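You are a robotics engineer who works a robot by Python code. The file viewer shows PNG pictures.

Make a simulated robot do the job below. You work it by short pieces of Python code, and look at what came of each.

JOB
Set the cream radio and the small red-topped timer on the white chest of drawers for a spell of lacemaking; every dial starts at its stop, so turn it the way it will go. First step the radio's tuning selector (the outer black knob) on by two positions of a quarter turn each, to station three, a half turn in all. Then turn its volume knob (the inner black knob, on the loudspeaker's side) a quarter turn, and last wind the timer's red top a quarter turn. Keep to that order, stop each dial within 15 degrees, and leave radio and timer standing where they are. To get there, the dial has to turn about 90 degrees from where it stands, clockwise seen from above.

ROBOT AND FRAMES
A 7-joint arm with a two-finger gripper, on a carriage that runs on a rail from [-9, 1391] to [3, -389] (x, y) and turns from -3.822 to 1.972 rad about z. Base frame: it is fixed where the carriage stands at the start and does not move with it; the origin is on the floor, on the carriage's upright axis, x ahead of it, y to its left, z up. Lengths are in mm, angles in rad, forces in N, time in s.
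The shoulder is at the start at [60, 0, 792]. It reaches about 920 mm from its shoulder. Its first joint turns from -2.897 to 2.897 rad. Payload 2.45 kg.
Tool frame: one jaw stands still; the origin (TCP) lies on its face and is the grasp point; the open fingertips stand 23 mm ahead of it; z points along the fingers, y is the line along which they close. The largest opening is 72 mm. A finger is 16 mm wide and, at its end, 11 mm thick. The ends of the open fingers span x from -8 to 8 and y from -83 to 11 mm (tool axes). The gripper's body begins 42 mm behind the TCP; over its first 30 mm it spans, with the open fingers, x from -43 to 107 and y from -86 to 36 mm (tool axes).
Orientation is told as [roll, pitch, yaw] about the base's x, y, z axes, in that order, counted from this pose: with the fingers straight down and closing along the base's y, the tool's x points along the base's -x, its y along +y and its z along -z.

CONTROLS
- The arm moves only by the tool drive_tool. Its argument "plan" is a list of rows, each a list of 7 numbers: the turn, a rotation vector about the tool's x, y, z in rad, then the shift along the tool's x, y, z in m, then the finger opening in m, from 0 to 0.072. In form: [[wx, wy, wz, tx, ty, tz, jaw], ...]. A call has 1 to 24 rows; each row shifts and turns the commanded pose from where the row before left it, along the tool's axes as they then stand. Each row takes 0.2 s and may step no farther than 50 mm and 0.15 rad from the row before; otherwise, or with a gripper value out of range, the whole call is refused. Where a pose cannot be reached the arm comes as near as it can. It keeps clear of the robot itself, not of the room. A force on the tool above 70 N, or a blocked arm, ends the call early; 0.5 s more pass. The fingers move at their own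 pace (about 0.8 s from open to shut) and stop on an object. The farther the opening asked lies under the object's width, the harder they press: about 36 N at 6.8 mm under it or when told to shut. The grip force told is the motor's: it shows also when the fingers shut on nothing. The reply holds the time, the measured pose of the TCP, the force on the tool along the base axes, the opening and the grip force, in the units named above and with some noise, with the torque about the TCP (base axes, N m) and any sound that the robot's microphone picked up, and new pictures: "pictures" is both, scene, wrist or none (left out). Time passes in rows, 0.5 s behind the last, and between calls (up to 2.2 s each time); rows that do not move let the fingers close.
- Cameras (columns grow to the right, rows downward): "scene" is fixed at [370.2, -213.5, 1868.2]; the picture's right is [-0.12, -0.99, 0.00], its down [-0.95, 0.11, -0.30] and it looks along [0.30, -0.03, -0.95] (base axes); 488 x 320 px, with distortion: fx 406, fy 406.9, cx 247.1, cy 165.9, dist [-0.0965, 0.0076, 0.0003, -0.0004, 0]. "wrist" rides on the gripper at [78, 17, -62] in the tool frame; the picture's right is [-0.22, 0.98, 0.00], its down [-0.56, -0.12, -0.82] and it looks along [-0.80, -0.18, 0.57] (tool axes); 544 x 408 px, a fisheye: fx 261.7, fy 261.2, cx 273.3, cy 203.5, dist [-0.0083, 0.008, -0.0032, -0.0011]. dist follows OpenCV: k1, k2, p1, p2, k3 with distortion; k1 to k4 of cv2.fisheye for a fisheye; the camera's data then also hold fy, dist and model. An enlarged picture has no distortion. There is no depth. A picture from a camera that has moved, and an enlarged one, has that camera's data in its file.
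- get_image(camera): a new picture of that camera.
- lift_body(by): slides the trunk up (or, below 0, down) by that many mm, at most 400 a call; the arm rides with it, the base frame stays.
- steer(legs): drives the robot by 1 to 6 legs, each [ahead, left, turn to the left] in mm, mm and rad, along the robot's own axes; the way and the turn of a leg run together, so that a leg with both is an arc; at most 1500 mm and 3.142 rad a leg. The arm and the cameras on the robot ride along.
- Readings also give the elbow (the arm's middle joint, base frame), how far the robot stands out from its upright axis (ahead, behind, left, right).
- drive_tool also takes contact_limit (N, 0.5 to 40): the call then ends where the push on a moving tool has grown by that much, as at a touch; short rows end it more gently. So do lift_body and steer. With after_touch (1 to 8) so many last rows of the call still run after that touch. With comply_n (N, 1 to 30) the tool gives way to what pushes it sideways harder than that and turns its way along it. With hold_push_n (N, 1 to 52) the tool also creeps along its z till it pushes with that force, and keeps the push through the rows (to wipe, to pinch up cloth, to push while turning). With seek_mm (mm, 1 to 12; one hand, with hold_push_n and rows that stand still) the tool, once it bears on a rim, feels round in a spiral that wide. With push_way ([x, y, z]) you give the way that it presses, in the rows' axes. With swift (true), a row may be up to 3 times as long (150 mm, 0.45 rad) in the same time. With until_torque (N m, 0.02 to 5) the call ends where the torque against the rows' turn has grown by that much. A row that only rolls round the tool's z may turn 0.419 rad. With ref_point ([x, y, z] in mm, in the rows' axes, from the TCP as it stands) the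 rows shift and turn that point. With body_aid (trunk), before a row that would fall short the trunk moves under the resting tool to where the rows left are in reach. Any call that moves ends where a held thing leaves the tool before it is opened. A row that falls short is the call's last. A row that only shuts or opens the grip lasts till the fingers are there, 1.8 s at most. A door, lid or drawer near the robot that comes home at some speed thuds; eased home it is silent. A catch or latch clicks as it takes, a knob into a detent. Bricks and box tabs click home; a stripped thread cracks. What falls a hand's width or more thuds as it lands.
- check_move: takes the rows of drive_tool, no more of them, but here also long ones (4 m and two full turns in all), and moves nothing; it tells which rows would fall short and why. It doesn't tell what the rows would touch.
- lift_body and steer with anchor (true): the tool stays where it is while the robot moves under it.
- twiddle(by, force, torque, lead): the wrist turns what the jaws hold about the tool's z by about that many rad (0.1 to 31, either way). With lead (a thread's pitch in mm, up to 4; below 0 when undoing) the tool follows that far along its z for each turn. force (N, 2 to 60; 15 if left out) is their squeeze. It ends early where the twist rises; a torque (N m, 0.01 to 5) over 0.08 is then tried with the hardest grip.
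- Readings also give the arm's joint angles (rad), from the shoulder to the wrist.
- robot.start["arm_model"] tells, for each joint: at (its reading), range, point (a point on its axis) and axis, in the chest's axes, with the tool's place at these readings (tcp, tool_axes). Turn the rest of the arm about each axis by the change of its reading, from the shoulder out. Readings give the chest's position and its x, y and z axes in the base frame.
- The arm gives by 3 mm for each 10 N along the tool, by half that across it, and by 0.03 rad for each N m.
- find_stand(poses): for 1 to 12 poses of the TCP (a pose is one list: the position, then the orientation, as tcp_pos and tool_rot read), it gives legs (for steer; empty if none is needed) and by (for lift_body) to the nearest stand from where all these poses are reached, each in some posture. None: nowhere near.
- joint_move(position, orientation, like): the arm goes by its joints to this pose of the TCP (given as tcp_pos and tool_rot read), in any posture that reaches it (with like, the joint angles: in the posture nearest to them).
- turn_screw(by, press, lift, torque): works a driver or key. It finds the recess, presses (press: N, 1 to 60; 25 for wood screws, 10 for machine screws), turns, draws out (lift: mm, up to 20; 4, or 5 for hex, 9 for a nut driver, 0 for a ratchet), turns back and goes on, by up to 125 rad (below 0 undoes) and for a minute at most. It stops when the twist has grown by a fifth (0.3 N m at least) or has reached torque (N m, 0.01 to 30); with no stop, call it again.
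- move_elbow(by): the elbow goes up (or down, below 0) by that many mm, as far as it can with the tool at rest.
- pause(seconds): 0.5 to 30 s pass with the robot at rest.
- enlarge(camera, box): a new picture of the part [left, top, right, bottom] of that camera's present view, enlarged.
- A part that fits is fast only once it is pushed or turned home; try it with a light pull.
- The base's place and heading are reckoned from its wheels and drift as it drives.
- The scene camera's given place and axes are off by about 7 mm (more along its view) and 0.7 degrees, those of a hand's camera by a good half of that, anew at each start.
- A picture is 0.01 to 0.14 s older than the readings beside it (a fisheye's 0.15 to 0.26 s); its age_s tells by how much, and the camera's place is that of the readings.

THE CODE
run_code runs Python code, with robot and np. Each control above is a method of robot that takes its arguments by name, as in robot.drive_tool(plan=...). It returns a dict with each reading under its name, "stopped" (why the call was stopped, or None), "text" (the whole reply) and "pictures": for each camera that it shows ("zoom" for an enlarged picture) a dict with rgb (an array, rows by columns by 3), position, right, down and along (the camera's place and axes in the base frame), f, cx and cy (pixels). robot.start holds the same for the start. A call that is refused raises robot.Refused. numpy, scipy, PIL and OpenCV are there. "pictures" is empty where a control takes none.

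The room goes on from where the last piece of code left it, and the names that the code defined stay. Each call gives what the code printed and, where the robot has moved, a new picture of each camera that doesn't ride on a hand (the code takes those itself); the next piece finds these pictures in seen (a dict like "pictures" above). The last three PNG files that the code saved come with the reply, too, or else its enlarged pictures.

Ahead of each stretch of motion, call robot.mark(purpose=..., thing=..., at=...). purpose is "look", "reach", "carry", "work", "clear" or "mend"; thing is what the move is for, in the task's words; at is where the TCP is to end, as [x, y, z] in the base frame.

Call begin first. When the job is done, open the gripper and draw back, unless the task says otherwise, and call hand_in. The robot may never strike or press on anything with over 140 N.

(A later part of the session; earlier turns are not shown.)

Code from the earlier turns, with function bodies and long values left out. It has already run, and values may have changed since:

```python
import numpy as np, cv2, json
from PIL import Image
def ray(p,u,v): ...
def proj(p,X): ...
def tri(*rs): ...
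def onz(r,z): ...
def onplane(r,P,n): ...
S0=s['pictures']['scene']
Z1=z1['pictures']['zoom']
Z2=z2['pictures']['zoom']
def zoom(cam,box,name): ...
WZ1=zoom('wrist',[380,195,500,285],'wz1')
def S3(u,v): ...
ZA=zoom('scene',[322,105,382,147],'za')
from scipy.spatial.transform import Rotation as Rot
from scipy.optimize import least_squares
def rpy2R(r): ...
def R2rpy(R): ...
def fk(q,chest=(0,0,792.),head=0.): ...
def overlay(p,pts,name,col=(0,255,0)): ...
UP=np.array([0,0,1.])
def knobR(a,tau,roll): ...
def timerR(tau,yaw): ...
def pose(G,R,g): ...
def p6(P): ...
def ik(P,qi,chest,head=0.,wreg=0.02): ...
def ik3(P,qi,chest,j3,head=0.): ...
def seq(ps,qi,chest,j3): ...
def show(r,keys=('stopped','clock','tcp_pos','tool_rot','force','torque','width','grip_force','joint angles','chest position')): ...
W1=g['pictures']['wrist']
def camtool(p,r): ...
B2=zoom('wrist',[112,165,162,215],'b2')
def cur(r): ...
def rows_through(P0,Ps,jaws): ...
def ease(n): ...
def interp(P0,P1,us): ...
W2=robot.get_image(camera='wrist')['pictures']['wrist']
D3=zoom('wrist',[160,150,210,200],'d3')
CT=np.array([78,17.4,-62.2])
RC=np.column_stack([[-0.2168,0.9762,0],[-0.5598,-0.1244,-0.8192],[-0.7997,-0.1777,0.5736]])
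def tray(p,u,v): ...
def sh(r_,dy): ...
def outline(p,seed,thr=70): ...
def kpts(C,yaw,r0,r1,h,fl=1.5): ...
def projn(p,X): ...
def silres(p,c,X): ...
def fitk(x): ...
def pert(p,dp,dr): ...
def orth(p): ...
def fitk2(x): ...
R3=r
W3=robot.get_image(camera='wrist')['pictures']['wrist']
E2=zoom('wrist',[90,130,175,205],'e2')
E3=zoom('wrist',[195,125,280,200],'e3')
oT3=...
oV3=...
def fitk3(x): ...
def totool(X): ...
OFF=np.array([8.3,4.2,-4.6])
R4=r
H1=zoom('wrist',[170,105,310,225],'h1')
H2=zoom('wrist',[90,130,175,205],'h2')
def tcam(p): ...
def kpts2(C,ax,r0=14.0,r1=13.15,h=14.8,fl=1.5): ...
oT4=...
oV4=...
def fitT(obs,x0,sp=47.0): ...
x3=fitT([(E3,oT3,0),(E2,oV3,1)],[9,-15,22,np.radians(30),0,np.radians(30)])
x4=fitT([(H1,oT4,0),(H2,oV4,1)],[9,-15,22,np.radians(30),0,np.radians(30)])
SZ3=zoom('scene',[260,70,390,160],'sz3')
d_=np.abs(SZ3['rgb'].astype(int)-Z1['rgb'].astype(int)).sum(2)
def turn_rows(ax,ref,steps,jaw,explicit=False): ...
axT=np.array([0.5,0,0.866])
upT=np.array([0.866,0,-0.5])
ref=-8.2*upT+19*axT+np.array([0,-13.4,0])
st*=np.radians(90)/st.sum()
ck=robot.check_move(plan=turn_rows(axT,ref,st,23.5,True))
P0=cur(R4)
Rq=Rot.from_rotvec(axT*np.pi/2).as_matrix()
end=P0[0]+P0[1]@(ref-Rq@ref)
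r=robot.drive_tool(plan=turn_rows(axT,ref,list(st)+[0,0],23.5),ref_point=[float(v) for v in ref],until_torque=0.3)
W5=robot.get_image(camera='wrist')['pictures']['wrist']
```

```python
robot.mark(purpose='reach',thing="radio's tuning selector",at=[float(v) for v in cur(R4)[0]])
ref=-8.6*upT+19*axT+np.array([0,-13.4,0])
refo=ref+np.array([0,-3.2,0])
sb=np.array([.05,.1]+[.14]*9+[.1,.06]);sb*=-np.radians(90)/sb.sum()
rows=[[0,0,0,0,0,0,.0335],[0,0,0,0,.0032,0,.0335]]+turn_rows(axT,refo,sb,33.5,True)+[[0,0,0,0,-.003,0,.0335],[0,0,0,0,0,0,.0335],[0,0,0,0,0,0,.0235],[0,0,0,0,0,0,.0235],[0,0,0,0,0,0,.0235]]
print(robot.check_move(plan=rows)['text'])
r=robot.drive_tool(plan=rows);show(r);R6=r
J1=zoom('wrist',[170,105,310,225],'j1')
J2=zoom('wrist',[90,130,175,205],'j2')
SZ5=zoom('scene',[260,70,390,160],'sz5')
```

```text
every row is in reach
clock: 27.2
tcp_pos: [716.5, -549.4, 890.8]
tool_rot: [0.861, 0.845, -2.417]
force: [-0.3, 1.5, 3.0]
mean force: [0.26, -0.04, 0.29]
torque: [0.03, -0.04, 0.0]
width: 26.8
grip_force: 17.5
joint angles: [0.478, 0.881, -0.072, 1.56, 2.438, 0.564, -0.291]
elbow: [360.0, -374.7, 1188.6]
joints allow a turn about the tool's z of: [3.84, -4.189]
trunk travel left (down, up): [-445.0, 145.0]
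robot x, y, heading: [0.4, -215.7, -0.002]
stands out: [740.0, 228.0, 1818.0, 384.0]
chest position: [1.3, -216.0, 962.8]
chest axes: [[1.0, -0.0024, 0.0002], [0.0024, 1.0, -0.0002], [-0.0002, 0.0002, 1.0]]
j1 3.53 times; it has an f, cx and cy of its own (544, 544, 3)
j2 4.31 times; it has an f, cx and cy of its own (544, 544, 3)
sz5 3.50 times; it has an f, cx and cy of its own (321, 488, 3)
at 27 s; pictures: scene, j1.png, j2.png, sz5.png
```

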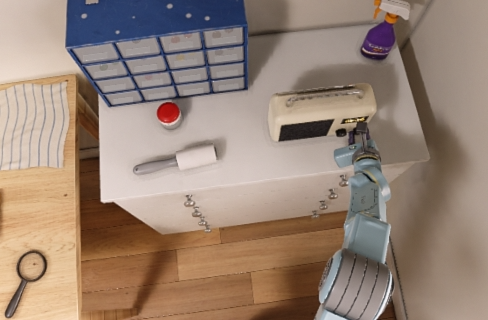

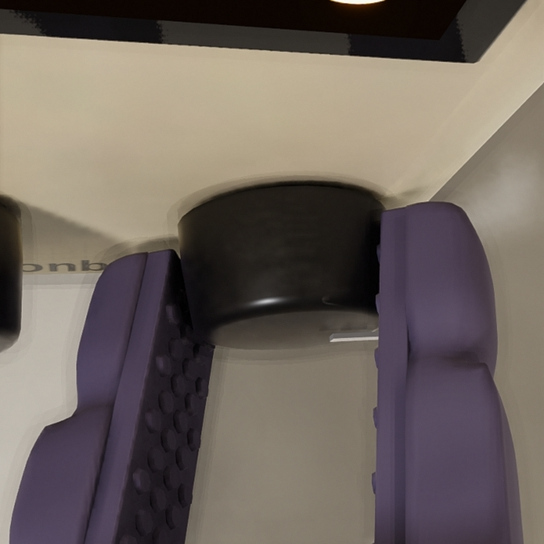

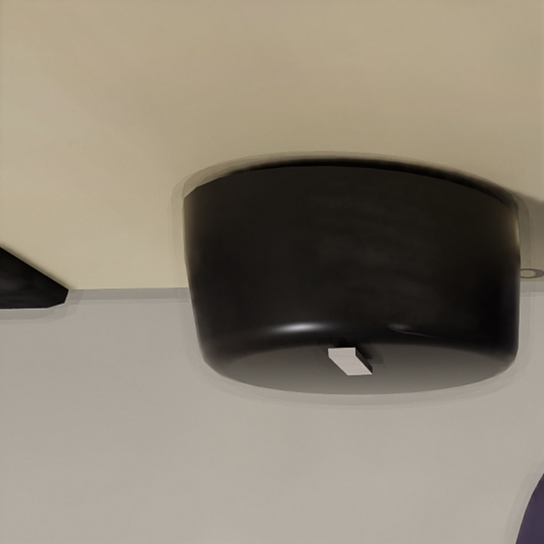

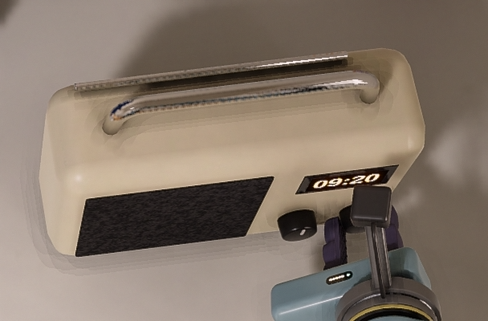

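```python
oV6=np.array([(184,199),(186,250),(196,320),(205,361),(240,381),(300,392),(360,395),(430,390),(490,376),(516,356),(520,290),(519,218),(490,197),(430,175),(350,166),(280,168),(215,181)],float)
oT6=np.array([(179,222),(183,272),(192,324),(205,340),(245,348),(290,348),(340,341),(375,204),(345,191),(290,186),(240,193),(203,207)],float)
x6=fitT([(J1,oT6,0),(J2,oV6,1)],[6,-14,27,np.radians(30),0,np.radians(30)])
u6=x6[:3]@upT-0.5
ref=u6*upT+19*axT+np.array([0,-13.4,0]);print(ref)
st=np.array([.03,.06,.09]+[.12]*10+[.1,.06,.03]);st*=np.radians(90)/st.sum()
P0=cur(R6);end=P0[0]+P0[1]@(ref-Rq@ref)
robot.mark(purpose='work',thing="radio's tuning selector",at=[float(v) for v in end])
if -12.5<u6<-7:
    r=robot.drive_tool(plan=turn_rows(axT,ref,list(st)+[0,0],23.5),ref_point=[float(v) for v in ref],until_torque=0.3);show(r);R7=r
    print('turned',np.degrees(Rot.from_matrix(P0[1].T@cur(r)[1]).as_rotvec()),'aim',end)
    K1=zoom('wrist',[170,105,310,225],'k1')
    SZ6=zoom('scene',[260,70,390,160],'sz6')
```

```text
base [  4.904 -13.781  27.569] u -9.53729637605132 s 26.326709025083623 ang [30.409 -0.184 30.864] res 0.955469136746359 2.469333279200888
[  0.808 -13.4    21.473]
clock: 31.2
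tcp_pos: [716.8, -556.1, 868.7]
tool_rot: [-1.293, 0.45, 2.175]
force: [0.0, 4.4, 2.7]
mean force: [-1.0, 3.8, 2.18]
torque: [0.02, -0.03, 0.09]
width: 26.2
grip_force: 16.8
joint angles: [0.902, 1.178, 0.424, 1.152, 1.025, 1.037, 1.744]
elbow: [314.7, -511.4, 1086.1]
joints allow a turn about the tool's z of: [1.396, -5.934]
trunk travel left (down, up): [-445.0, 145.0]
robot x, y, heading: [0.4, -215.7, -0.002]
stands out: [740.0, 228.0, 1818.0, 488.0]
chest position: [2.2, -216.1, 962.0]
chest axes: [[1.0, -0.0025, 0.0002], [0.0025, 1.0, -0.0003], [-0.0002, 0.0003, 1.0]]
heard: click
turned [45.684  0.102 77.798] aim [ 716.558 -558.293  868.857]
k1 3.53 times; it has an f, cx and cy of its own (544, 544, 3)
sz6 3.50 times; it has an f, cx and cy of its own (321, 488, 3)
at 31 s; pictures: scene, k1.png, sz6.png
```

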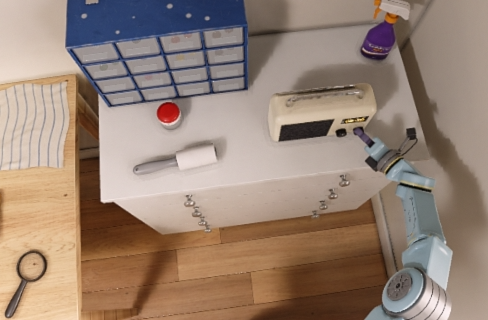

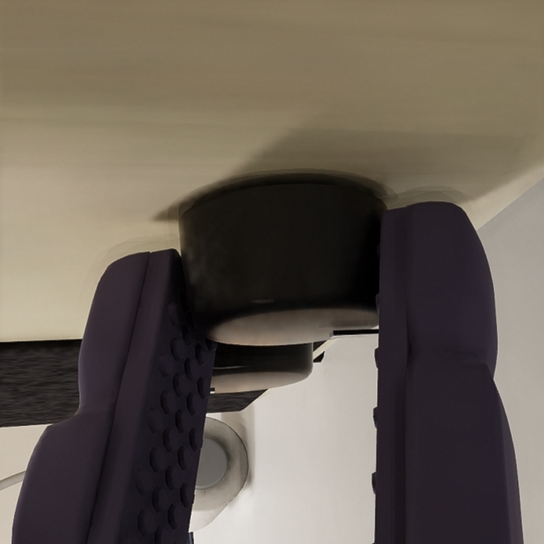

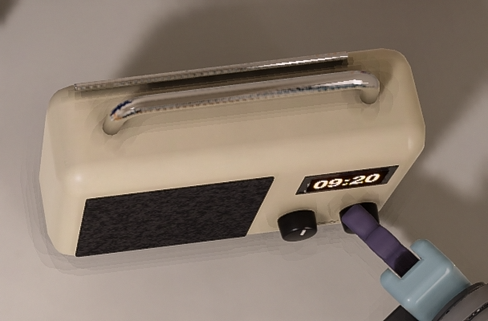

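```python
def ss(u): u=np.clip(u,0,1);return u*u*(3-2*u)
l=Rot.from_rotvec(-axT*np.radians(59.5)).apply([0,-1.,0])
gopen=-9.0*upT+19*axT+np.array([0,-16.6,0]);g0=ref+np.array([0,-3.2,0])
Ps=[(np.zeros(3),np.eye(3)),(np.array([0,3.2,0])-axT*1.5,np.eye(3))];N=17
for i in range(1,N+1):
    u=i/N
    ro=-np.radians(90)*(0.55*min(u/0.92,1)+0.45*ss(u/0.92))
    dep=1.5*(1-ss(u/0.3))+23*(ss(u/0.3)-ss((u-0.66)/0.34))
    lat=47*ss((u-0.2)/0.55)
    Rr=Rot.from_rotvec(axT*ro).as_matrix();gg=g0+(gopen-g0)*ss(u)
    Ps.append((ref-axT*dep+l*lat-Rr@gg,Rr));print(i,round(np.degrees(ro)),round(dep,1),round(lat,1),end=' | ')
Ps+=[Ps[-1]]
rows=rows_through((np.zeros(3),np.eye(3)),Ps,[35]*len(Ps))
print(max(np.linalg.norm(r_[:3]) for r_ in rows),robot.check_move(plan=rows)['text'])
P0=cur(R7);end=P0[0]+P0[1]@Ps[-1][0]
robot.mark(purpose='reach',thing="radio's volume knob",at=[float(v) for v in end])
r=robot.drive_tool(plan=rows);show(r);R8=r;print(end)
L1=zoom('wrist',[170,105,310,225],'l1')
W8=robot.get_image(camera='wrist')['pictures']['wrist'];Image.fromarray(W8['rgb']).save('w8.png')
L2=zoom('wrist',[270,110,380,200],'l2')
```

```text
1 -4 3.7 0.0 | 2 -8 8.8 0.0 | 3 -13 15.1 0.0 | 4 -19 20.4 0.6 | 5 -26 23.0 3.7 | 6 -32 23.0 8.9 | 7 -39 23.0 15.5 | 8 -46 23.0 22.9 | 9 -53 23.0 30.4 | 10 -60 23.0 37.2 | 11 -67 23.0 42.7 | 12 -73 21.9 46.1 | 13 -79 17.8 47.0 | 14 -84 12.2 47.0 | 15 -88 6.4 47.0 | 16 -90 1.8 47.0 | 17 -90 0.0 47.0 | 0.1228237155096419 every row is in reach
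clock: 36.0
tcp_pos: [716.6, -506.7, 890.1]
tool_rot: [0.859, 0.851, -2.411]
force: [0.2, 0.2, -0.2]
torque: [-0.05, -0.01, 0.0]
width: 34.4
grip_force: 0.1
joint angles: [0.372, 0.845, -0.133, 1.653, 2.543, 0.616, -0.351]
elbow: [364.4, -339.0, 1202.8]
joints allow a turn about the tool's z of: [3.84, -4.189]
trunk travel left (down, up): [-445.0, 145.0]
robot x, y, heading: [0.4, -215.8, -0.002]
stands out: [740.0, 228.0, 1818.0, 384.0]
chest position: [-0.0, -215.8, 961.2]
chest axes: [[1.0, -0.0025, -0.0001], [0.0025, 1.0, -0.0001], [0.0001, 0.0001, 1.0]]
[ 715.792 -503.591  891.781]
l1 3.53 times; it has an f, cx and cy of its own (544, 544, 3)
l2 4.45 times; it has an f, cx and cy of its own (544, 544, 3)
at 36 s; pictures: scene, l1.png, w8.png, l2.png
```

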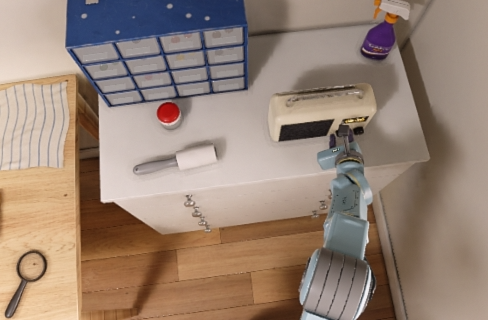

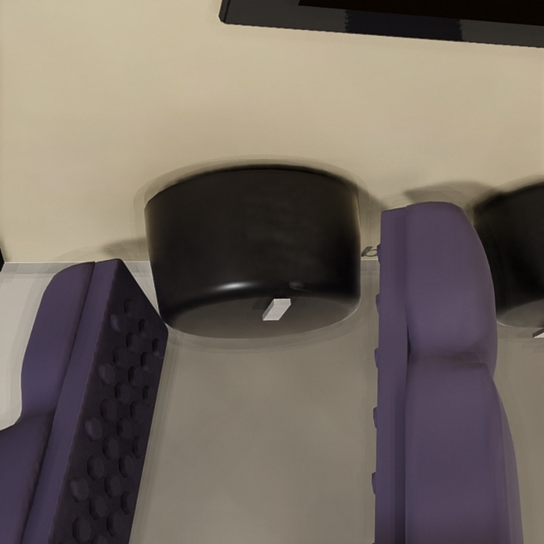

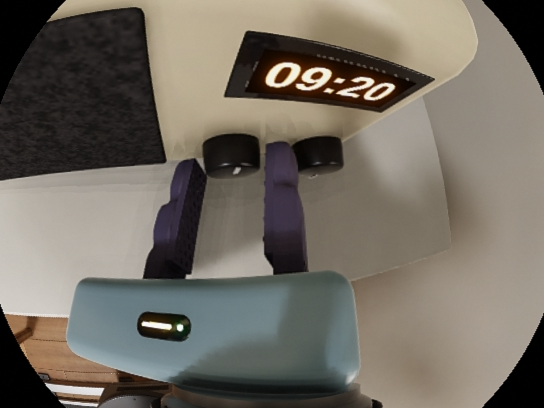

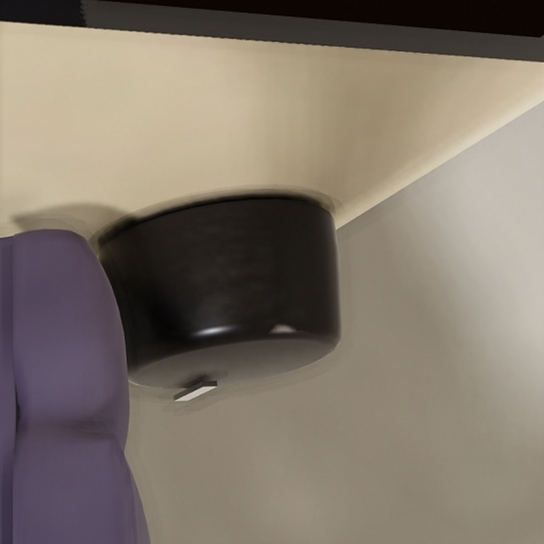

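```python
oV8=np.array([(146,209),(149,255),(159,310),(172,329),(210,336),(260,338),(310,332),(345,318),(359,302),(360,250),(358,196),(335,181),(300,172),(255,169),(205,176),(168,190)],float)
oT8=np.array([(135,225),(190,208),(250,198),(300,200),(332,213),(338,270),(341,335),(325,354),(280,370),(230,382),(160,388)],float)
x8=fitT([(L1,oV8,0),(L2,oT8,-1)],[6,-17,27,np.radians(30),0,np.radians(30)])
u8=x8[:3]@upT;s8=x8[:3]@axT;y8=x8[1]
dv=(u8+8.5)*upT+(s8-26.3)*axT+np.array([0,y8+13.8,0]);print(dv)
if np.linalg.norm(dv)<6:
    P0=cur(R8);robot.mark(purpose='reach',thing="radio's volume knob",at=[float(v) for v in P0[0]+P0[1]@dv])
    r=robot.drive_tool(plan=[[0,0,0]+list(dv/1000)+[0.035],[0,0,0,0,0,0,0.0235],[0,0,0,0,0,0,0.0235],[0,0,0,0,0,0,0.0235]]);show(r);R9=r
    M1=zoom('wrist',[170,105,310,225],'m1')
```

```text
base [  8.179 -16.784  27.522] u -6.678210264565188 s 27.9232837898632 ang [30.027 -0.145 29.851] res 0.6235411812026541 1.686703129143186
[ 2.389 -2.984  0.495]
clock: 37.1
tcp_pos: [717.9, -502.3, 890.0]
tool_rot: [0.861, 0.853, -2.414]
force: [0.2, 0.1, -0.4]
mean force: [0.19, 0.29, 0.23]
torque: [0.03, 0.01, 0.0]
width: 26.8
grip_force: 18.1
joint angles: [0.363, 0.845, -0.136, 1.653, 2.552, 0.616, -0.353]
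elbow: [368.7, -341.1, 1199.5]
joints allow a turn about the tool's z of: [3.84, -4.189]
trunk travel left (down, up): [-445.0, 145.0]
robot x, y, heading: [0.4, -215.8, -0.002]
stands out: [741.0, 228.0, 1818.0, 384.0]
chest position: [-0.0, -215.9, 961.2]
chest axes: [[1.0, -0.0025, 0.0], [0.0025, 1.0, 0.0], [0.0, 0.0, 1.0]]
m1 3.53 times; it has an f, cx and cy of its own (544, 544, 3)
at 37 s; pictures: scene, m1.png
```

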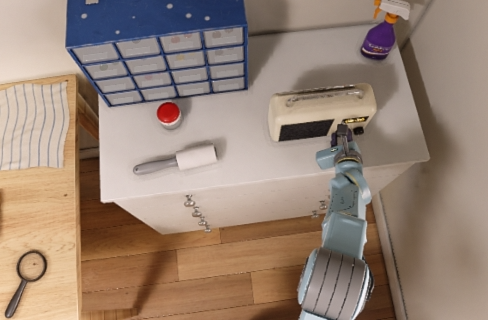

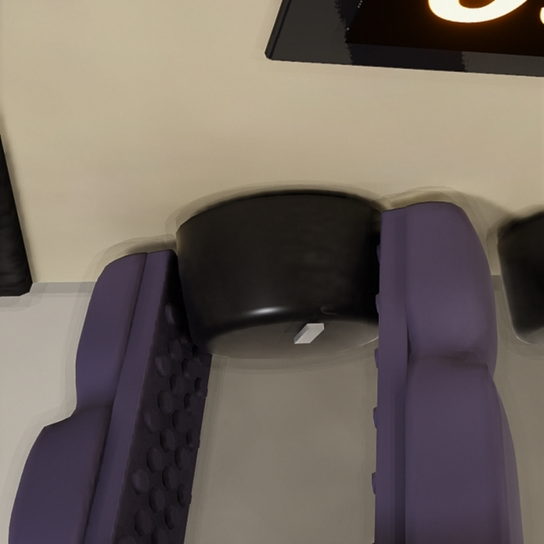

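```python
ref=-8.8*upT+19*axT+np.array([0,-13.4,0])
st=np.array([.015,.02,.03,.045,.07,.09]+[.115]*10+[.08,.05,.025]);st*=np.radians(90)/st.sum()
P0=cur(R9);end=P0[0]+P0[1]@(ref-Rq@ref)
ck=robot.check_move(plan=turn_rows(axT,ref,st,23.5,True));print(ck['text'])
robot.mark(purpose='work',thing="radio's volume knob",at=[float(v) for v in end])
if 'every row' in ck['text']:
    r=robot.drive_tool(plan=turn_rows(axT,ref,list(st)+[0,0],23.5),ref_point=[float(v) for v in ref],until_torque=0.3);show(r);R10=r
    print('turned',np.degrees(Rot.from_matrix(P0[1].T@cur(r)[1]).as_rotvec()),'aim',end)
    N1=zoom('wrist',[170,105,310,225],'n1')
    SZ7=zoom('scene',[260,70,390,160],'sz7')
```

```text
every row is in reach
clock: 41.6
tcp_pos: [717.0, -511.5, 869.1]
tool_rot: [-1.293, 0.454, 2.172]
force: [-1.9, 1.2, 0.1]
mean force: [-2.53, 1.52, 0.36]
torque: [-0.01, -0.04, 0.15]
width: 26.8
grip_force: 16.9
joint angles: [1.215, 1.752, 1.709, 1.314, 2.382, -0.604, 0.353]
elbow: [234.6, -580.9, 893.3]
joints allow a turn about the tool's z of: [2.967, -3.665]
trunk travel left (down, up): [-445.0, 145.0]
robot x, y, heading: [0.4, -215.8, -0.002]
stands out: [741.0, 228.0, 1818.0, 452.0]
chest position: [1.4, -215.7, 962.4]
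chest axes: [[1.0, -0.0026, 0.0], [0.0026, 1.0, 0.0], [0.0, 0.0, 1.0]]
heard: click
turned [45.066 -0.035 77.588] aim [ 718.094 -509.387  868.466]
n1 3.53 times; it has an f, cx and cy of its own (544, 544, 3)
sz7 3.50 times; it has an f, cx and cy of its own (321, 488, 3)
at 42 s; pictures: scene, n1.png, sz7.png
```

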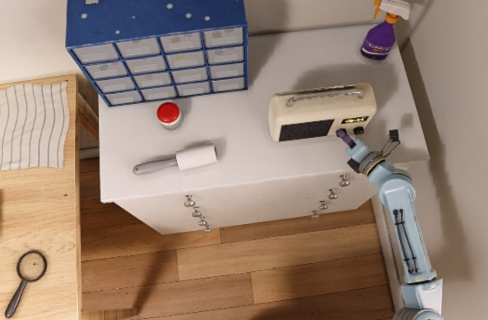

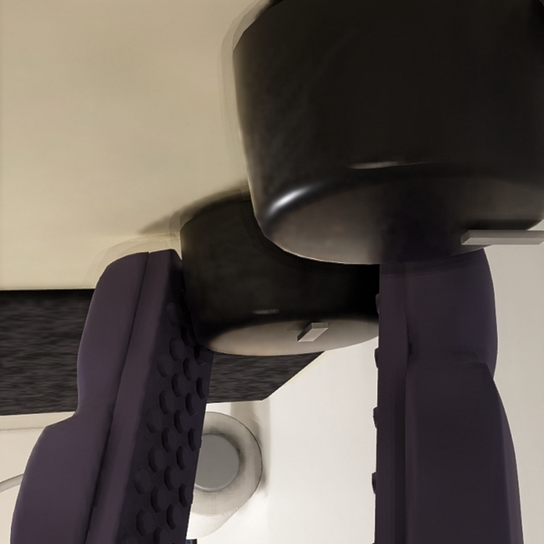

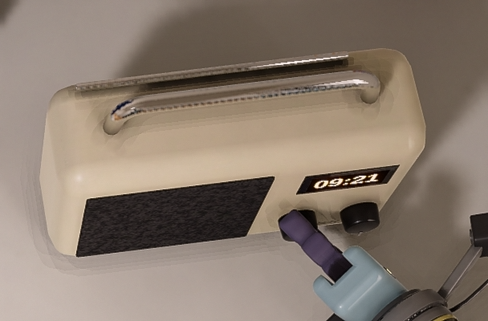

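```python
def wc(p):
    q=dict(p);M=np.column_stack([p['right'],p['down'],p['along']]);q['position']=p['position']+M@RC.T@OFF;return q
for r_,x_ in((R3,x3),(R4,x4),(R6,x6),(R8,x8)):
    P=cur(r_);print('knob base',P[0]+P[1]@x_[:3])
print('scene ray at that z',[onz(ray(ZA,*q),874+1) for q in((170,233),(303,216))])
Wc=wc(WZ1)
for nm,ra,rb in(('timer',ray(Z2,235,145),ray(Wc,138,328)),('chest FL',S3(303,603),ray(Wc,436,169)),('cab BL',S3(329,320),ray(Wc,266,291))): print(nm,tri(ra,rb))
print('chest FR',tri(ray(wc(W1),395,171),ray(wc(W2),417,211),ray(wc(W3),430,262),ray(wc(W8),451,246)))
Ms=np.array([[726.5,-496.5,875.],[727,-543.5,875.]])
obs=[(ZA,(170,233),Ms[0]),(ZA,(303,216),Ms[1])]
def fs(x):
    res=[]
    for p,uv,X in obs:
        o,d=ray(pert(p,x[:3],x[3:]),*uv);res+=list(np.cross(X-o,d)/1.5)
    for (p,uv),rb in(((Z2,(235,145)),ray(Wc,138,328)),((S0,(303.5/3-.5,603.5/3-.5)),ray(Wc,436,169)),((S0,(329.5/3-.5,320.5/3-.5)),ray(Wc,266,291))):
        res.append(tri(ray(pert(p,x[:3],x[3:]),*uv),rb)[1][0]/3)
    return np.r_[res,x[:3]/7,x[3:]/0.009]
xs=least_squares(fs,np.zeros(6),x_scale=[1,1,1,.001,.001,.001]).x;print(xs)
Sc=lambda p:pert(p,xs[:3],xs[3:])
print('timer',tri(ray(Sc(Z2),235,145),ray(Wc,138,328)))
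for z in(865,875,885): print(z,onz(ray(Sc(Z2),235,145),z),np.linalg.norm(onz(ray(Sc(Z2),174,148),z-8)-onz(ray(Sc(Z2),297,148),z-8)))
S3c=lambda u,v:ray(Sc(S0),(u+.5)/3-.5,(v+.5)/3-.5)
print('cab',onz(S3c(329,320),818),onz(S3c(743,268),818),'roller',onz(S3c(535,482),845),onz(S3c(647,460),845),'chest',onz(S3c(303,603),818),onz(S3c(1289,475),818))
T1=zoom('scene',[148,95,196,135],'t1')
```

```text
knob base [ 741.727 -542.27   875.359]
knob base [ 741.936 -543.863  873.768]
knob base [ 742.761 -542.086  875.606]
knob base [ 744.391 -495.06   876.021]
scene ray at that z [array([ 733.046, -510.117,  875.   ]), array([ 733.903, -557.546,  875.   ])]
timer (array([853.954, -49.539, 871.218]), [6.820337766747751, 6.820337766747627])
chest FL (array([643.747, 153.091, 815.634]), [4.688105054118065, 4.688105054117864])
cab BL (array([918.478, 127.595, 817.187]), [6.72418675860075, 6.724186758600728])
chest FR (array([ 655.289, -746.921,  817.473]), [2.965157499807315, 2.575852787748667, 3.4692343294730335, 2.7772121031876886])
[-1.116  4.007 -3.052  0.007  0.003  0.001]
timer (array([849.839, -44.34 , 871.62 ]), [0.5068005887273798, 0.5068005887274316])
865 [853.227 -43.715 865.   ] 63.24413271333218
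875 [848.387 -45.372 875.   ] 62.61680313422643
885 [843.546 -47.03  885.   ] 61.98947355512066
cab [914.966 132.686 818.   ] [ 919.968 -267.137  818.   ] roller [719.271 -58.776 845.   ] [ 727.859 -159.174  845.   ] chest [640.565 159.875 818.   ] [ 653.784 -742.367  818.   ]
t1 7.92 times; it has an f, cx and cy of its own (321, 488, 3)
at 42 s; pictures: t1.png
```

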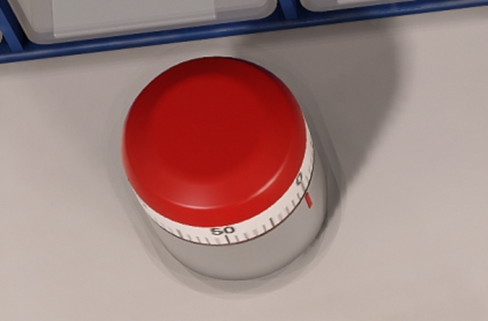

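```python
TM=np.array([850,-44,859.])
for tau in (30,35,40):
    for y0 in(50,45,40,35):
        ps=[pose(TM,timerR(tau,y0-d),(0,-32,14)) for d in(0,22,45,68,90)]
        print(tau,y0,robot.find_stand(poses=[p6(P) for P in ps])['text'].replace('\n',' '))
Pn=cur(R10)
def path_to_timer(tau,y0,shift=np.zeros(3)):
    Rg=timerR(tau,y0);Pg=pose(TM+shift,Rg,(0,-32,14))
    back=(Pn[0]+np.array([-60,0,30.]),Pn[1]);pre=(Pg[0]-Rg[:,2]*90+UP*15,Rg)
    ps=[back]+interp(back,pre,[.25,.5,.75,1])+[Pg]+[pose(TM+shift,timerR(tau,y0-d),(0,-32,14)) for d in np.linspace(0,90,13)[1:]]
    return rows_through(Pn,ps,[72]*len(ps))
for tau in(30,35,40):
    print(tau,'here',robot.check_move(plan=path_to_timer(tau,45))['text'])
    print(tau,'stand -70',robot.check_move(plan=path_to_timer(tau,35,np.array([0,-146.,0])))['text'])
```

```text
30 50 legs: None by: None
30 45 legs: [[-1.0, 84.0, 0.0]] by: 0.0
30 40 legs: [[-1.6, 150.0, 0.0]] by: 0.0
30 35 legs: [[-1.6, 150.0, 0.0]] by: 0.0
35 50 legs: None by: None
35 45 legs: None by: None
35 40 legs: [[-1.6, 150.0, 0.0]] by: 0.0
35 35 legs: [[-1.6, 150.0, 0.0]] by: 0.0
40 50 legs: None by: None
40 45 legs: None by: None
40 40 legs: [[-1.0, 84.0, 0.0]] by: 0.0
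40 35 legs: [[-1.6, 150.0, 0.0]] by: 0.0
30 here every row is in reach
30 stand -70 every row is in reach
35 here every row is in reach
35 stand -70 every row is in reach
40 here every row is in reach
40 stand -70 every row is in reach
at 42 s; pictures: scene
```

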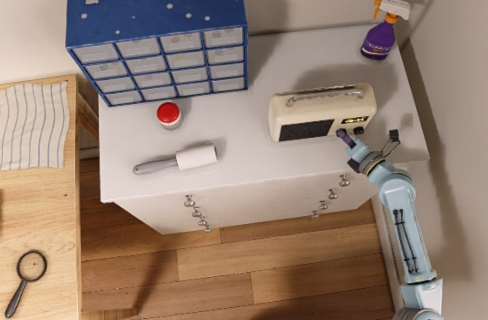

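```python
TAU=35;Y0=38
Rg=timerR(TAU,Y0)
p0,Rn=Pn
aw=Rn@axT
pA=p0+Rn@np.array([0,3.2,0])-aw*1.5
pB=pA-aw*9;pC=pA-aw*24
pE=np.array([655,-440,945.])
Ps=[(p0,Rn),(pA,Rn),(pB,Rn),(pC,Rn)];jw=[35,35,35,36]
n_=10
ctrl=pC-aw*35
wv=Rot.from_matrix(Rn.T@Rg).as_rotvec()
for i in range(1,n_+1):
    u=i/n_;ue=0.6*u+0.4*(1-(1-u)**2)
    Ps.append(((1-ue)**2*pC+2*ue*(1-ue)*ctrl+ue*ue*pE,Rn@Rot.from_rotvec(wv*(0.6*u+0.4*ss(u))).as_matrix()));jw.append(min(72,36+5*i))
rows=rows_through(Pn,Ps,jw);print(np.linalg.norm(wv),max(np.linalg.norm(r_[:3]) for r_ in rows),robot.check_move(plan=rows)['text'])
robot.mark(purpose='clear',thing="radio's volume knob",at=[float(v) for v in pE])
r=robot.drive_tool(plan=rows);show(r);R11=r
W11=robot.get_image(camera='wrist')['pictures']['wrist'];Image.fromarray(W11['rgb']).save('w11.png')
ZA2=zoom('scene',[322,105,382,147],'za2')
```

```text
1.2383406127665888 0.14761020104177733 every row is in reach
clock: 45.1
tcp_pos: [654.6, -440.1, 947.0]
tool_rot: [-0.008, 0.962, -2.49]
force: [0.0, -0.1, 0.3]
torque: [-0.02, 0.01, 0.01]
width: 71.6
grip_force: 0.0
joint angles: [1.251, 1.543, 1.777, 1.552, 2.255, -1.033, -0.178]
elbow: [222.8, -589.0, 983.7]
joints allow a turn about the tool's z of: [3.665, -3.142]
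trunk travel left (down, up): [-445.0, 145.0]
robot x, y, heading: [0.5, -215.8, -0.002]
stands out: [679.0, 228.0, 1818.0, 442.0]
chest position: [1.5, -215.9, 962.4]
chest axes: [[1.0, -0.0025, 0.0], [0.0025, 1.0, 0.0001], [0.0, -0.0001, 1.0]]
za2 7.51 times; it has an f, cx and cy of its own (321, 488, 3)
at 45 s; pictures: scene, w11.png, za2.png
```

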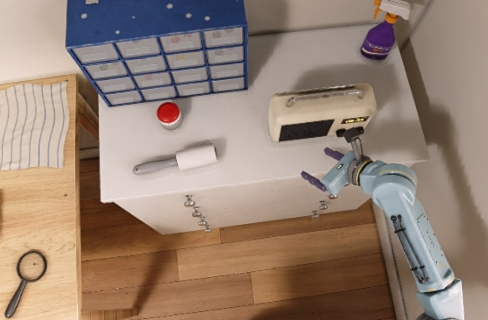

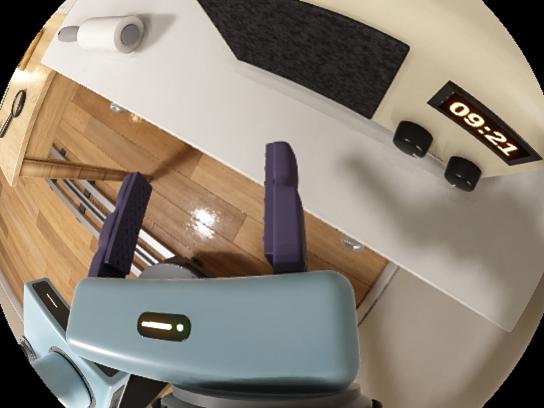

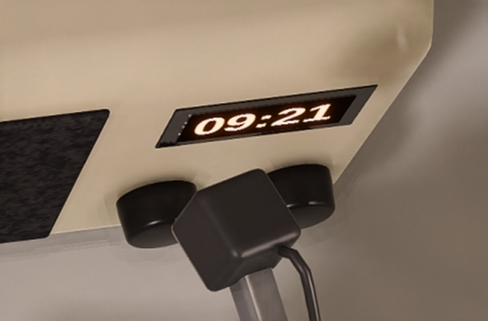

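```python
V1=zoom('wrist',[388,115,492,200],'v1')
tp=[pose(TM,timerR(TAU,Y0-d),(0,-32,14)) for d in(0,22,45,68,90)]
for j3,qi in((1.5,[0.6,1.5,1.5,1.0,2.2,-0.8,0.0]),(0.9,[0.5,1.3,0.9,1.0,2.4,-0.6,0.0]),(0.0,[0.15,1.2,0,0.9,1.06,0.74,1.27])):
    print(j3);seq(tp,qi,[1,-66,962],j3)
```

```text
v1 2.92 times; it has an f, cx and cy of its own (544, 544, 3)
1.5
   [ 0.55  1.53  1.5   0.91  2.26 -0.75 -0.33] 0.0 [ 427. -246.  977.]
   [ 0.61  1.51  1.5   1.21  1.4  -0.74  0.73] 0.0 [ 415. -268.  983.]
   [ 0.56  1.51  1.5   1.32  1.11 -1.15  1.48] 0.0 [ 424. -249.  985.]
   [ 0.43  1.51  1.5   1.25  1.18 -1.62  1.96] 0.0 [ 445. -201.  984.]
   [ 0.25  1.52  1.5   1.01  1.35 -1.99  2.3 ] 0.0 [ 463. -131.  979.]
0.9
   [ 0.46  1.3   0.9   0.91  3.18 -0.55 -0.86] 0.0 [ 430. -216. 1049.]
   [ 0.49  1.2   0.9   1.21  1.65 -0.27  0.78] 0.0 [ 417. -222. 1085.]
   [ 0.43  1.17  0.9   1.32  1.22 -0.72  1.74] 0.0 [ 422. -197. 1099.]
   [ 0.3   1.19  0.9   1.25  1.43 -1.2   2.09] 0.0 [ 438. -153. 1090.]
   [ 0.15  1.27  0.9   1.01  1.7  -1.61  2.32] 0.0 [ 456.  -97. 1060.]
0.0
   [0.15 1.15 0.   0.91 0.98 0.81 1.3 ] 0.0 [ 443. -123. 1091.]
   [0.08 1.02 0.   1.21 1.55 0.34 1.21] 0.0 [ 427.  -96. 1140.]
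   [-0.02  0.98  0.    1.32  0.85 -0.18  2.46] 0.0 [ 419.  -60. 1157.]
   [-0.12  1.01  0.    1.25  1.78 -0.59  2.06] 0.0 [ 422.  -24. 1147.]
   [-0.19  1.11  0.    1.01  2.24 -1.06  2.12] 0.0 [ 435.    6. 1107.]
at 45 s; pictures: v1.png
```

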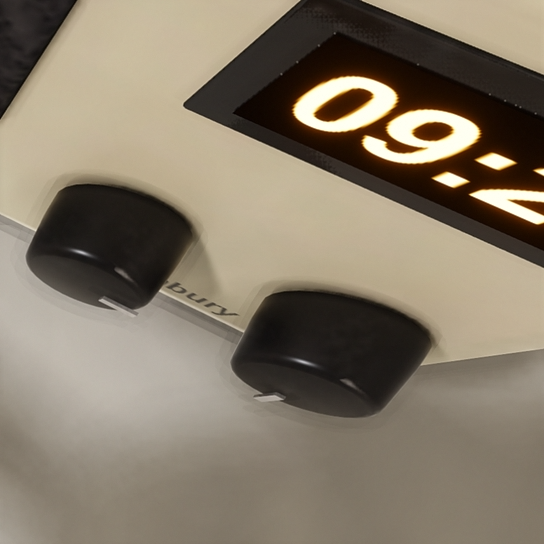

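```python
Pg=pose(TM,Rg,(0,-36,14));Pso=(Pg[0]-Rg[:,2]*62,Rg)
robot.mark(purpose='reach',thing="timer's red top",at=[float(v) for v in Pso[0]])
r=robot.steer(legs=[[0,150,0]]);show(r);R12=r
ZA3=zoom('scene',[322,105,382,147],'za3')
P0=cur(r);ctrl=Pso[0]-Rg[:,2]*80
us=ease(11);Ps=[((1-u)**2*P0[0]+2*u*(1-u)*ctrl+u*u*Pso[0],q_[1]) for u,q_ in zip(us,interp(P0,Pso,us))];Ps+=[Ps[-1]]*2
rows=rows_through(P0,Ps,[72]*len(Ps));ck=robot.check_move(plan=rows);print(ck['text'],max(np.linalg.norm(r_[3:6]) for r_ in rows))
if r['stopped'] is None and 'every row' in ck['text']:
    r=robot.drive_tool(plan=rows);show(r);R13=r;print('aim',Pso[0])
    W13=robot.get_image(camera='wrist')['pictures']['wrist'];Image.fromarray(W13['rgb']).save('w13.png')
    print(proj(wc(W13),[850,-44,872]))
```

```text
clock: 46.7
tcp_pos: [652.6, -292.7, 947.1]
tool_rot: [-0.012, 0.962, -2.498]
force: [-0.6, -0.3, 0.0]
torque: [-0.01, -0.01, 0.0]
width: 71.6
grip_force: 0.0
joint angles: [1.25, 1.541, 1.777, 1.55, 2.257, -1.033, -0.176]
elbow: [222.1, -440.5, 984.1]
trunk travel left (down, up): [-446.0, 144.0]
robot x, y, heading: [3.5, -64.3, -0.01]
stands out: [679.0, 228.0, 1668.0, 535.0]
chest position: [1.2, -64.8, 962.5]
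chest axes: [[1.0, -0.0065, 0.0001], [0.0065, 1.0, -0.0001], [-0.0001, 0.0001, 1.0]]
za3 7.51 times; it has an f, cx and cy of its own (321, 488, 3)
every row is in reach 0.03166812515288992
clock: 49.4
tcp_pos: [825.7, -110.1, 900.7]
tool_rot: [-0.003, 0.961, -2.481]
force: [-0.2, -0.1, -0.4]
mean force: [0.4, 0.18, -0.01]
torque: [0.03, 0.0, 0.0]
width: 71.6
grip_force: 0.1
joint angles: [0.689, 1.548, 1.66, 1.108, 2.082, -0.86, -0.147]
elbow: [396.9, -297.9, 978.3]
joints allow a turn about the tool's z of: [3.665, -2.967]
trunk travel left (down, up): [-446.0, 144.0]
robot x, y, heading: [1.2, -64.8, -0.005]
stands out: [849.0, 228.0, 1667.0, 536.0]
chest position: [1.4, -64.0, 964.6]
chest axes: [[1.0, -0.0065, 0.0], [0.0065, 1.0, 0.0], [0.0, 0.0, 1.0]]
aim [ 823.106 -110.697  902.592]
[207.859 105.661]
at 49 s; pictures: scene, za3.png, w13.png
```

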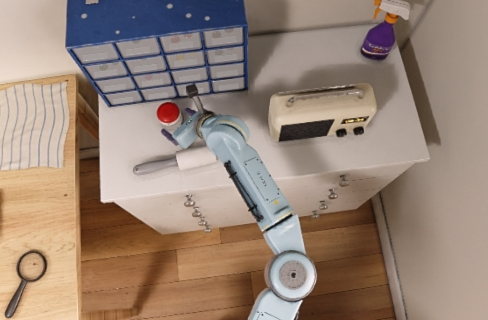

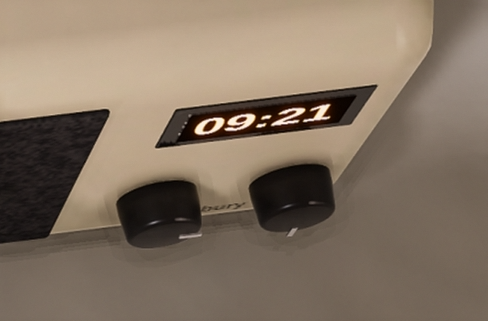

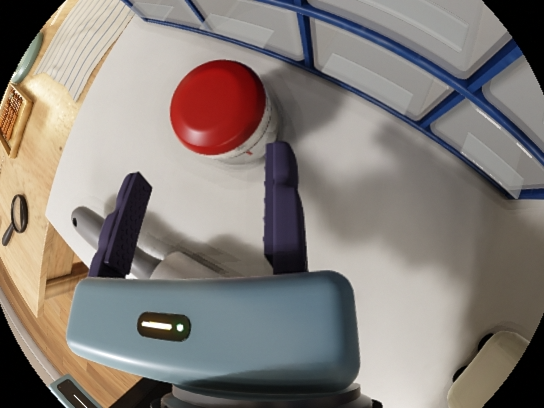

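```python
U1=zoom('wrist',[160,48,295,178],'u1')
U2=zoom('wrist',[205,110,285,175],'u2')
T2=zoom('scene',[140,85,230,155],'t2')
```

```text
u1 3.26 times; it has an f, cx and cy of its own (544, 544, 3)
u2 6.36 times; it has an f, cx and cy of its own (544, 544, 3)
t2 4.54 times; it has an f, cx and cy of its own (321, 488, 3)
at 49 s; pictures: u1.png, u2.png, t2.png
```

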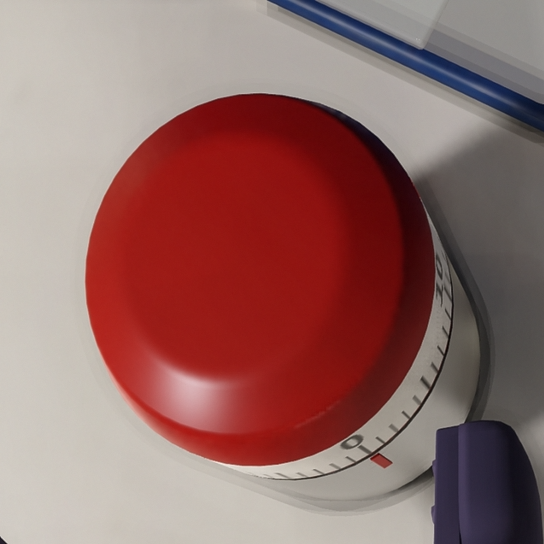

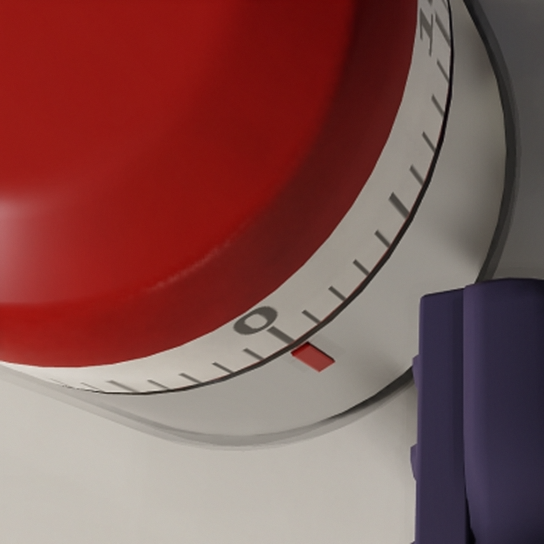

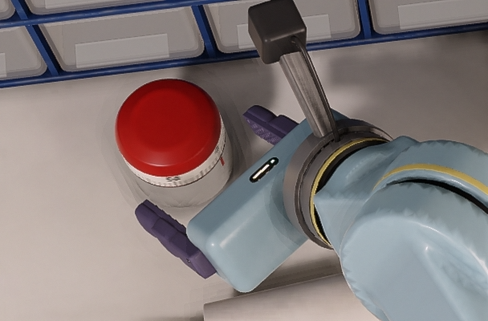

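```python
def redout(p,seed,step=8):
    im=cv2.GaussianBlur(p['rgb'].astype(np.float32),(0,0),0.8);R_,G_,B_=im[...,0],im[...,1],im[...,2]
    mk=((R_-G_)>0.42*(R_+5)).astype(np.uint8);mk=cv2.morphologyEx(mk,cv2.MORPH_OPEN,np.ones((5,5),np.uint8))
    n_,lab=cv2.connectedComponents(mk);mk=(lab==lab[seed[1],seed[0]]).astype(np.uint8)
    c=max(cv2.findContours(mk,cv2.RETR_EXTERNAL,cv2.CHAIN_APPROX_NONE)[0],key=len)[:,0,:].astype(float);return c[::step]
cU=redout(U1,(250,250));cU=cU[~((cU[:,0]>305)&(cU[:,1]<180))];cU=cU[~((cU[:,0]<170)&(cU[:,1]>370))]
cT=redout(T1,(215,130),5);cW=redout(WZ1,(138,328),3)
bU2=np.array([(453,40),(450,95),(440,148),(420,200),(392,250),(355,295),(320,328),(290,349),(240,372),(190,388),(140,394),(95,392)],float)
bT=np.array([(150,224),(175,237),(200,243),(228,244),(252,239),(276,227),(295,210),(308,190),(313,168)],float)
bW=np.array([(106,310),(122,304),(140,301),(158,303)],float)
fU2=np.array([(470,20),(497,100),(505,170),(492,250),(400,378),(350,410),(280,432),(220,436)],float)
fT=np.array([(185,268),(210,277),(240,280),(270,274),(300,257),(320,232),(328,205)],float)
th=np.linspace(0,2*np.pi,120,endpoint=False);ring=np.column_stack([np.cos(th),np.sin(th),0*th])
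def rings(c,prof): return np.vstack([np.r_[c,z]+ring*r_ for r_,z in prof])
Uc1,Uc2=wc(U1),wc(U2)
def ft(x):
    c=x[:2];z1,r1,hB,rB,hC,rC,hb,rb,hf,rf=x[2:12];ds=np.r_[x[12:14],0];dw=np.r_[0,x[14:16]]
    cap=rings(c,[(r1,z1),(rB,z1+hB),(rC,z1+hC)]);band=rings(c,[(rb,z1-hb)]);foot=rings(c,[(rf,z1-hf)])
    St=pert(Sc(T1),ds,np.zeros(3));Ww=pert(Wc,dw,np.zeros(3))
    return np.concatenate([silres(Uc1,cU,cap)/2,silres(St,cT,cap)/1.5,silres(Ww,cW,cap),silres(Uc2,bU2,band)/1.5,silres(St,bT,band),silres(Ww,bW,band),silres(Uc2,fU2,foot)/5,silres(St,fT,foot)/2,ds[:2]/4,dw[1:]/4,[(z1-hf-818)/3,(rb-r1)/0.5,(hB-5)/3,(hC-10)/3]])
fT_=least_squares(ft,[850,-44,860,31.5,5,30,10,24,10,31.5,43,31,0,0,0,0],loss='soft_l1');xt=fT_.x
print(dict(zip('cx cy z1 r1 hB rB hC rC hb rb hf rf dsx dsy dwy dwz'.split(),xt.round(2))),np.median(np.abs(fT_.fun)),np.percentile(np.abs(fT_.fun),90))
c=xt[:2];z1,r1,hB,rB,hC,rC,hb,rb,hf,rf=xt[2:12]
allp=rings(c,[(r1,z1),(rB,z1+hB),(rC,z1+hC),(rb,z1-hb),(rf,z1-hf)])
ims=[]
for p in(Uc1,pert(Sc(T1),np.r_[xt[12:14],0],np.zeros(3))):
    im=p['rgb'].copy()
    for u in projn(p,allp): cv2.circle(im,(int(round(u[0])),int(round(u[1]))),1,(0,255,0),-1)
    ims.append(np.pad(im,((0,544-im.shape[0]),(0,0),(0,0))))
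Image.fromarray(np.hstack(ims)).save('tfit.png')
print('cam',W13['position'],camtool(W13,R13)[0])
```

```text
{'cx': np.float64(852.55), 'cy': np.float64(-47.28), 'z1': np.float64(869.9), 'r1': np.float64(30.99), 'hB': np.float64(6.34), 'rB': np.float64(28.58), 'hC': np.float64(9.57), 'rC': np.float64(20.55), 'hb': np.float64(15.83), 'rb': np.float64(31.22), 'hf': np.float64(48.41), 'rf': np.float64(31.07), 'dsx': np.float64(3.91), 'dsy': np.float64(-2.79), 'dwy': np.float64(-4.5), 'dwz': np.float64(2.89)} 0.21220758900695577 0.6792863793559977
cam [ 830.4 -126.1  999.7] [ 77.66   15.333 -61.749]
at 49 s; pictures: tfit.png
```

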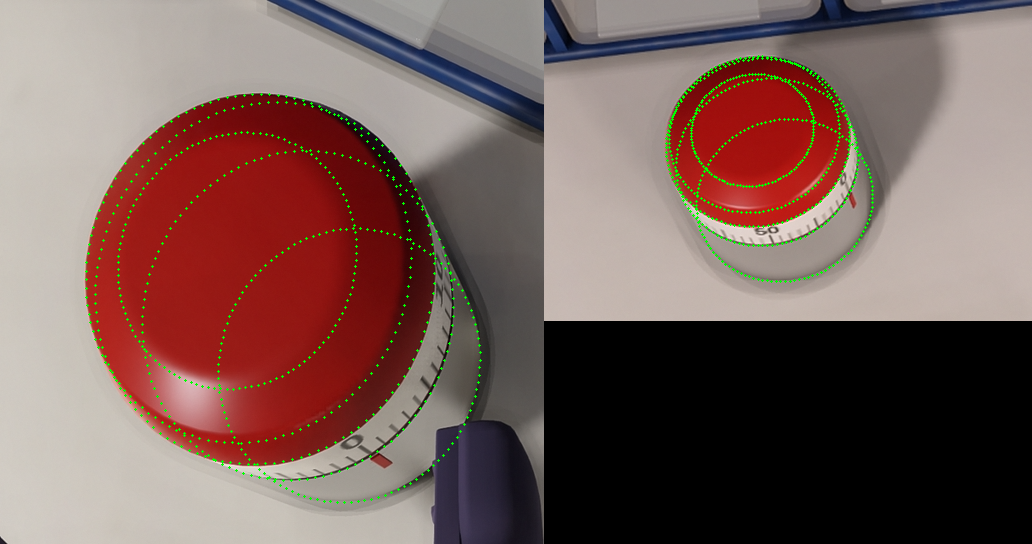

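```python
def w2t(p,X):
    M=np.column_stack([p['right'],p['down'],p['along']]);return CT+RC@(M.T@(np.array(X)-p['position']))+OFF
Gt=w2t(W13,[xt[0],xt[1],xt[2]-2.5]);dv=Gt-np.array([0,-35.3,17]);print(Gt,dv)
P0=cur(R13);robot.mark(purpose='reach',thing="timer's red top",at=[float(v) for v in P0[0]+P0[1]@dv])
us=np.r_[0,ease(7)];rows=[]
for i in range(7):
    d=dv*(us[i+1]-us[i]);d[1]=dv[1]*(ss(us[i+1]*2)-ss(us[i]*2));rows.append([0,0,0]+[float(v) for v in d/1000]+[0.072])
rows+=[[0,0,0,0,0,0,0.072]]*2
print(robot.check_move(plan=rows)['text'])
r=robot.drive_tool(plan=rows);show(r);R14=r
W14=robot.get_image(camera='wrist')['pictures']['wrist'];Image.fromarray(W14['rgb']).save('w14.png')
U3=zoom('wrist',[110,85,310,270],'u3')
T3=zoom('scene',[140,85,230,155],'t3')
```

```text
[ 15.566 -26.943  63.032] [15.566  8.357 46.032]
every row is in reach
clock: 51.4
tcp_pos: [865.2, -87.0, 888.5]
tool_rot: [-0.005, 0.961, -2.481]
force: [-0.6, -0.3, -0.6]
mean force: [0.11, -0.08, -0.36]
torque: [-0.02, -0.04, -0.02]
width: 71.6
grip_force: 0.1
joint angles: [0.527, 1.58, 1.702, 0.841, 2.14, -0.909, -0.281]
elbow: [428.4, -236.3, 966.4]
joints allow a turn about the tool's z of: [3.665, -2.793]
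trunk travel left (down, up): [-446.0, 144.0]
robot x, y, heading: [1.2, -64.8, -0.005]
stands out: [891.0, 228.0, 1667.0, 536.0]
chest position: [1.4, -64.1, 964.6]
chest axes: [[1.0, -0.0065, 0.0], [0.0065, 1.0, 0.0], [0.0, 0.0, 1.0]]
u3 2.21 times; it has an f, cx and cy of its own (544, 544, 3)
t3 4.54 times; it has an f, cx and cy of its own (321, 488, 3)
at 51 s; pictures: scene, w14.png, u3.png, t3.png
```

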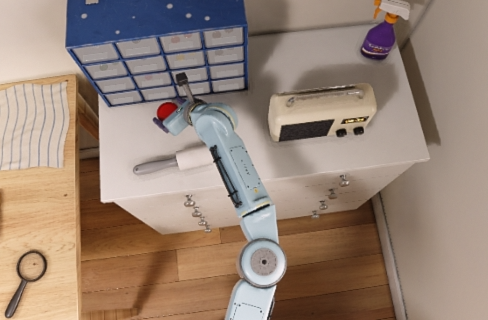

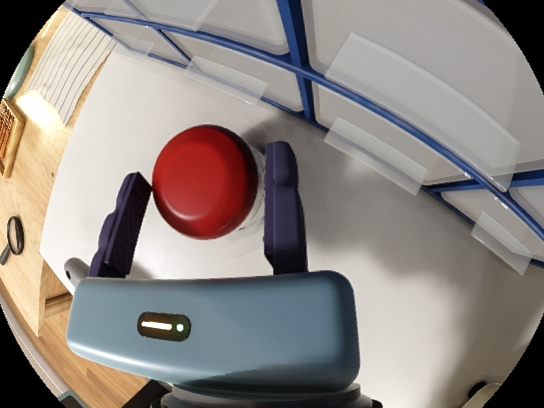

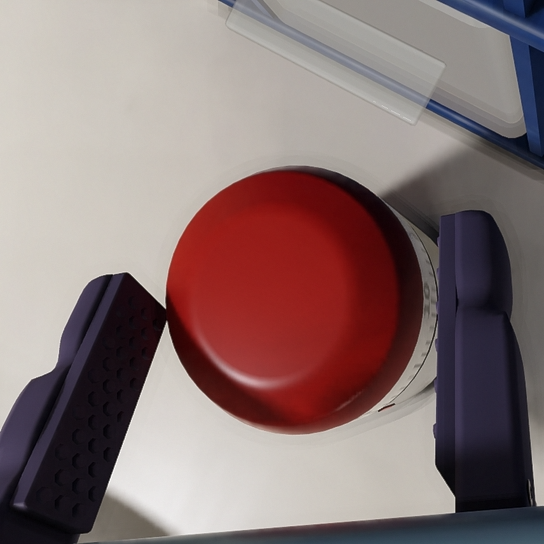

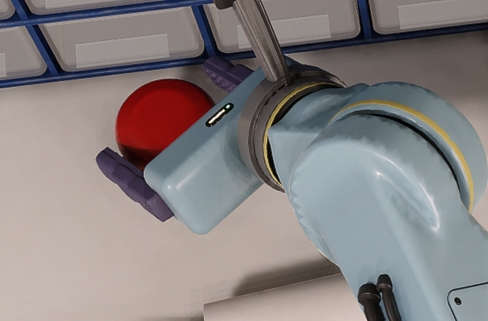

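```python
cU3=redout(U3,(280,290));cU3=cU3[~((cU3[:,0]>285)&(cU3[:,1]<235))]
bU3=np.array([(432,270),(438,300),(436,335),(424,365),(404,390),(380,410)],float)
def ft2(x):
    cc=x[:2];zz=x[2]
    return np.r_[silres(wc(U3),cU3,rings(cc,[(r1,zz),(rB,zz+hB),(rC,zz+hC)])),silres(wc(U3),bU3,rings(cc,[(rb,zz-hb)]))]
g2=least_squares(ft2,xt[:3],loss='soft_l1');print(g2.x,np.median(np.abs(g2.fun)),np.percentile(np.abs(g2.fun),90))
def w2t(p,X):
    M=np.column_stack([p['right'],p['down'],p['along']]);return CT+RC@(M.T@(np.array(X)-p['position']))
Gt=w2t(W14,g2.x-[0,0,2.5]);print('G in tool',Gt,'predicted',w2t(W13,xt[:3]-[0,0,2.5])-dv)
P0=cur(R14);print('down in tool',P0[1].T@-UP)
for nm,X in(('fixed low corner',[-8,0,23]),('moving low corner',[-8,-71.6,23])):
    print(nm,P0[0]+P0[1]@X)
```

```text
[851.549 -48.412 871.076] 2.953338356744382 42.67581522221265
G in tool [ -8.567 -38.358  21.295] predicted [ -8.3 -39.5  21.6]
down in tool [-0.82   0.003  0.573]
fixed low corner [876.4   -78.152 868.77 ]
moving low corner [832.236 -21.795 868.975]
at 51 s; pictures: none, as the robot has not moved
```

```python
e=silres(wc(U3),cU3,rings(g2.x[:2],[(r1,g2.x[2]),(rB,g2.x[2]+hB),(rC,g2.x[2]+hC)]));cU3all=cU3.copy();cU3=cU3[np.abs(e)<5]
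g2=least_squares(ft2,g2.x,loss='cauchy');print(g2.x,len(cU3),np.median(np.abs(g2.fun)),np.percentile(np.abs(g2.fun),90))
Gt=w2t(W14,g2.x-[0,0,2.5]);print('G in tool',Gt)
im=U3['rgb'].copy();zz=g2.x[2]
for u in projn(wc(U3),rings(g2.x[:2],[(r1,zz),(rB,zz+hB),(rb,zz-hb)])): cv2.circle(im,(int(round(u[0])),int(round(u[1]))),1,(0,255,0),-1)
for u in cU3all: cv2.circle(im,(int(u[0]),int(u[1])),1,(255,255,0),-1)
Image.fromarray(cv2.resize(im[130:470,130:470],None,fx=2.5,fy=2.5)).save('u3f.png')
```

```text
[851.708 -48.098 869.652] 77 0.43984232864136175 1.51266312821599
G in tool [ -9.552 -38.505  22.372]
at 51 s; pictures: u3f.png
```

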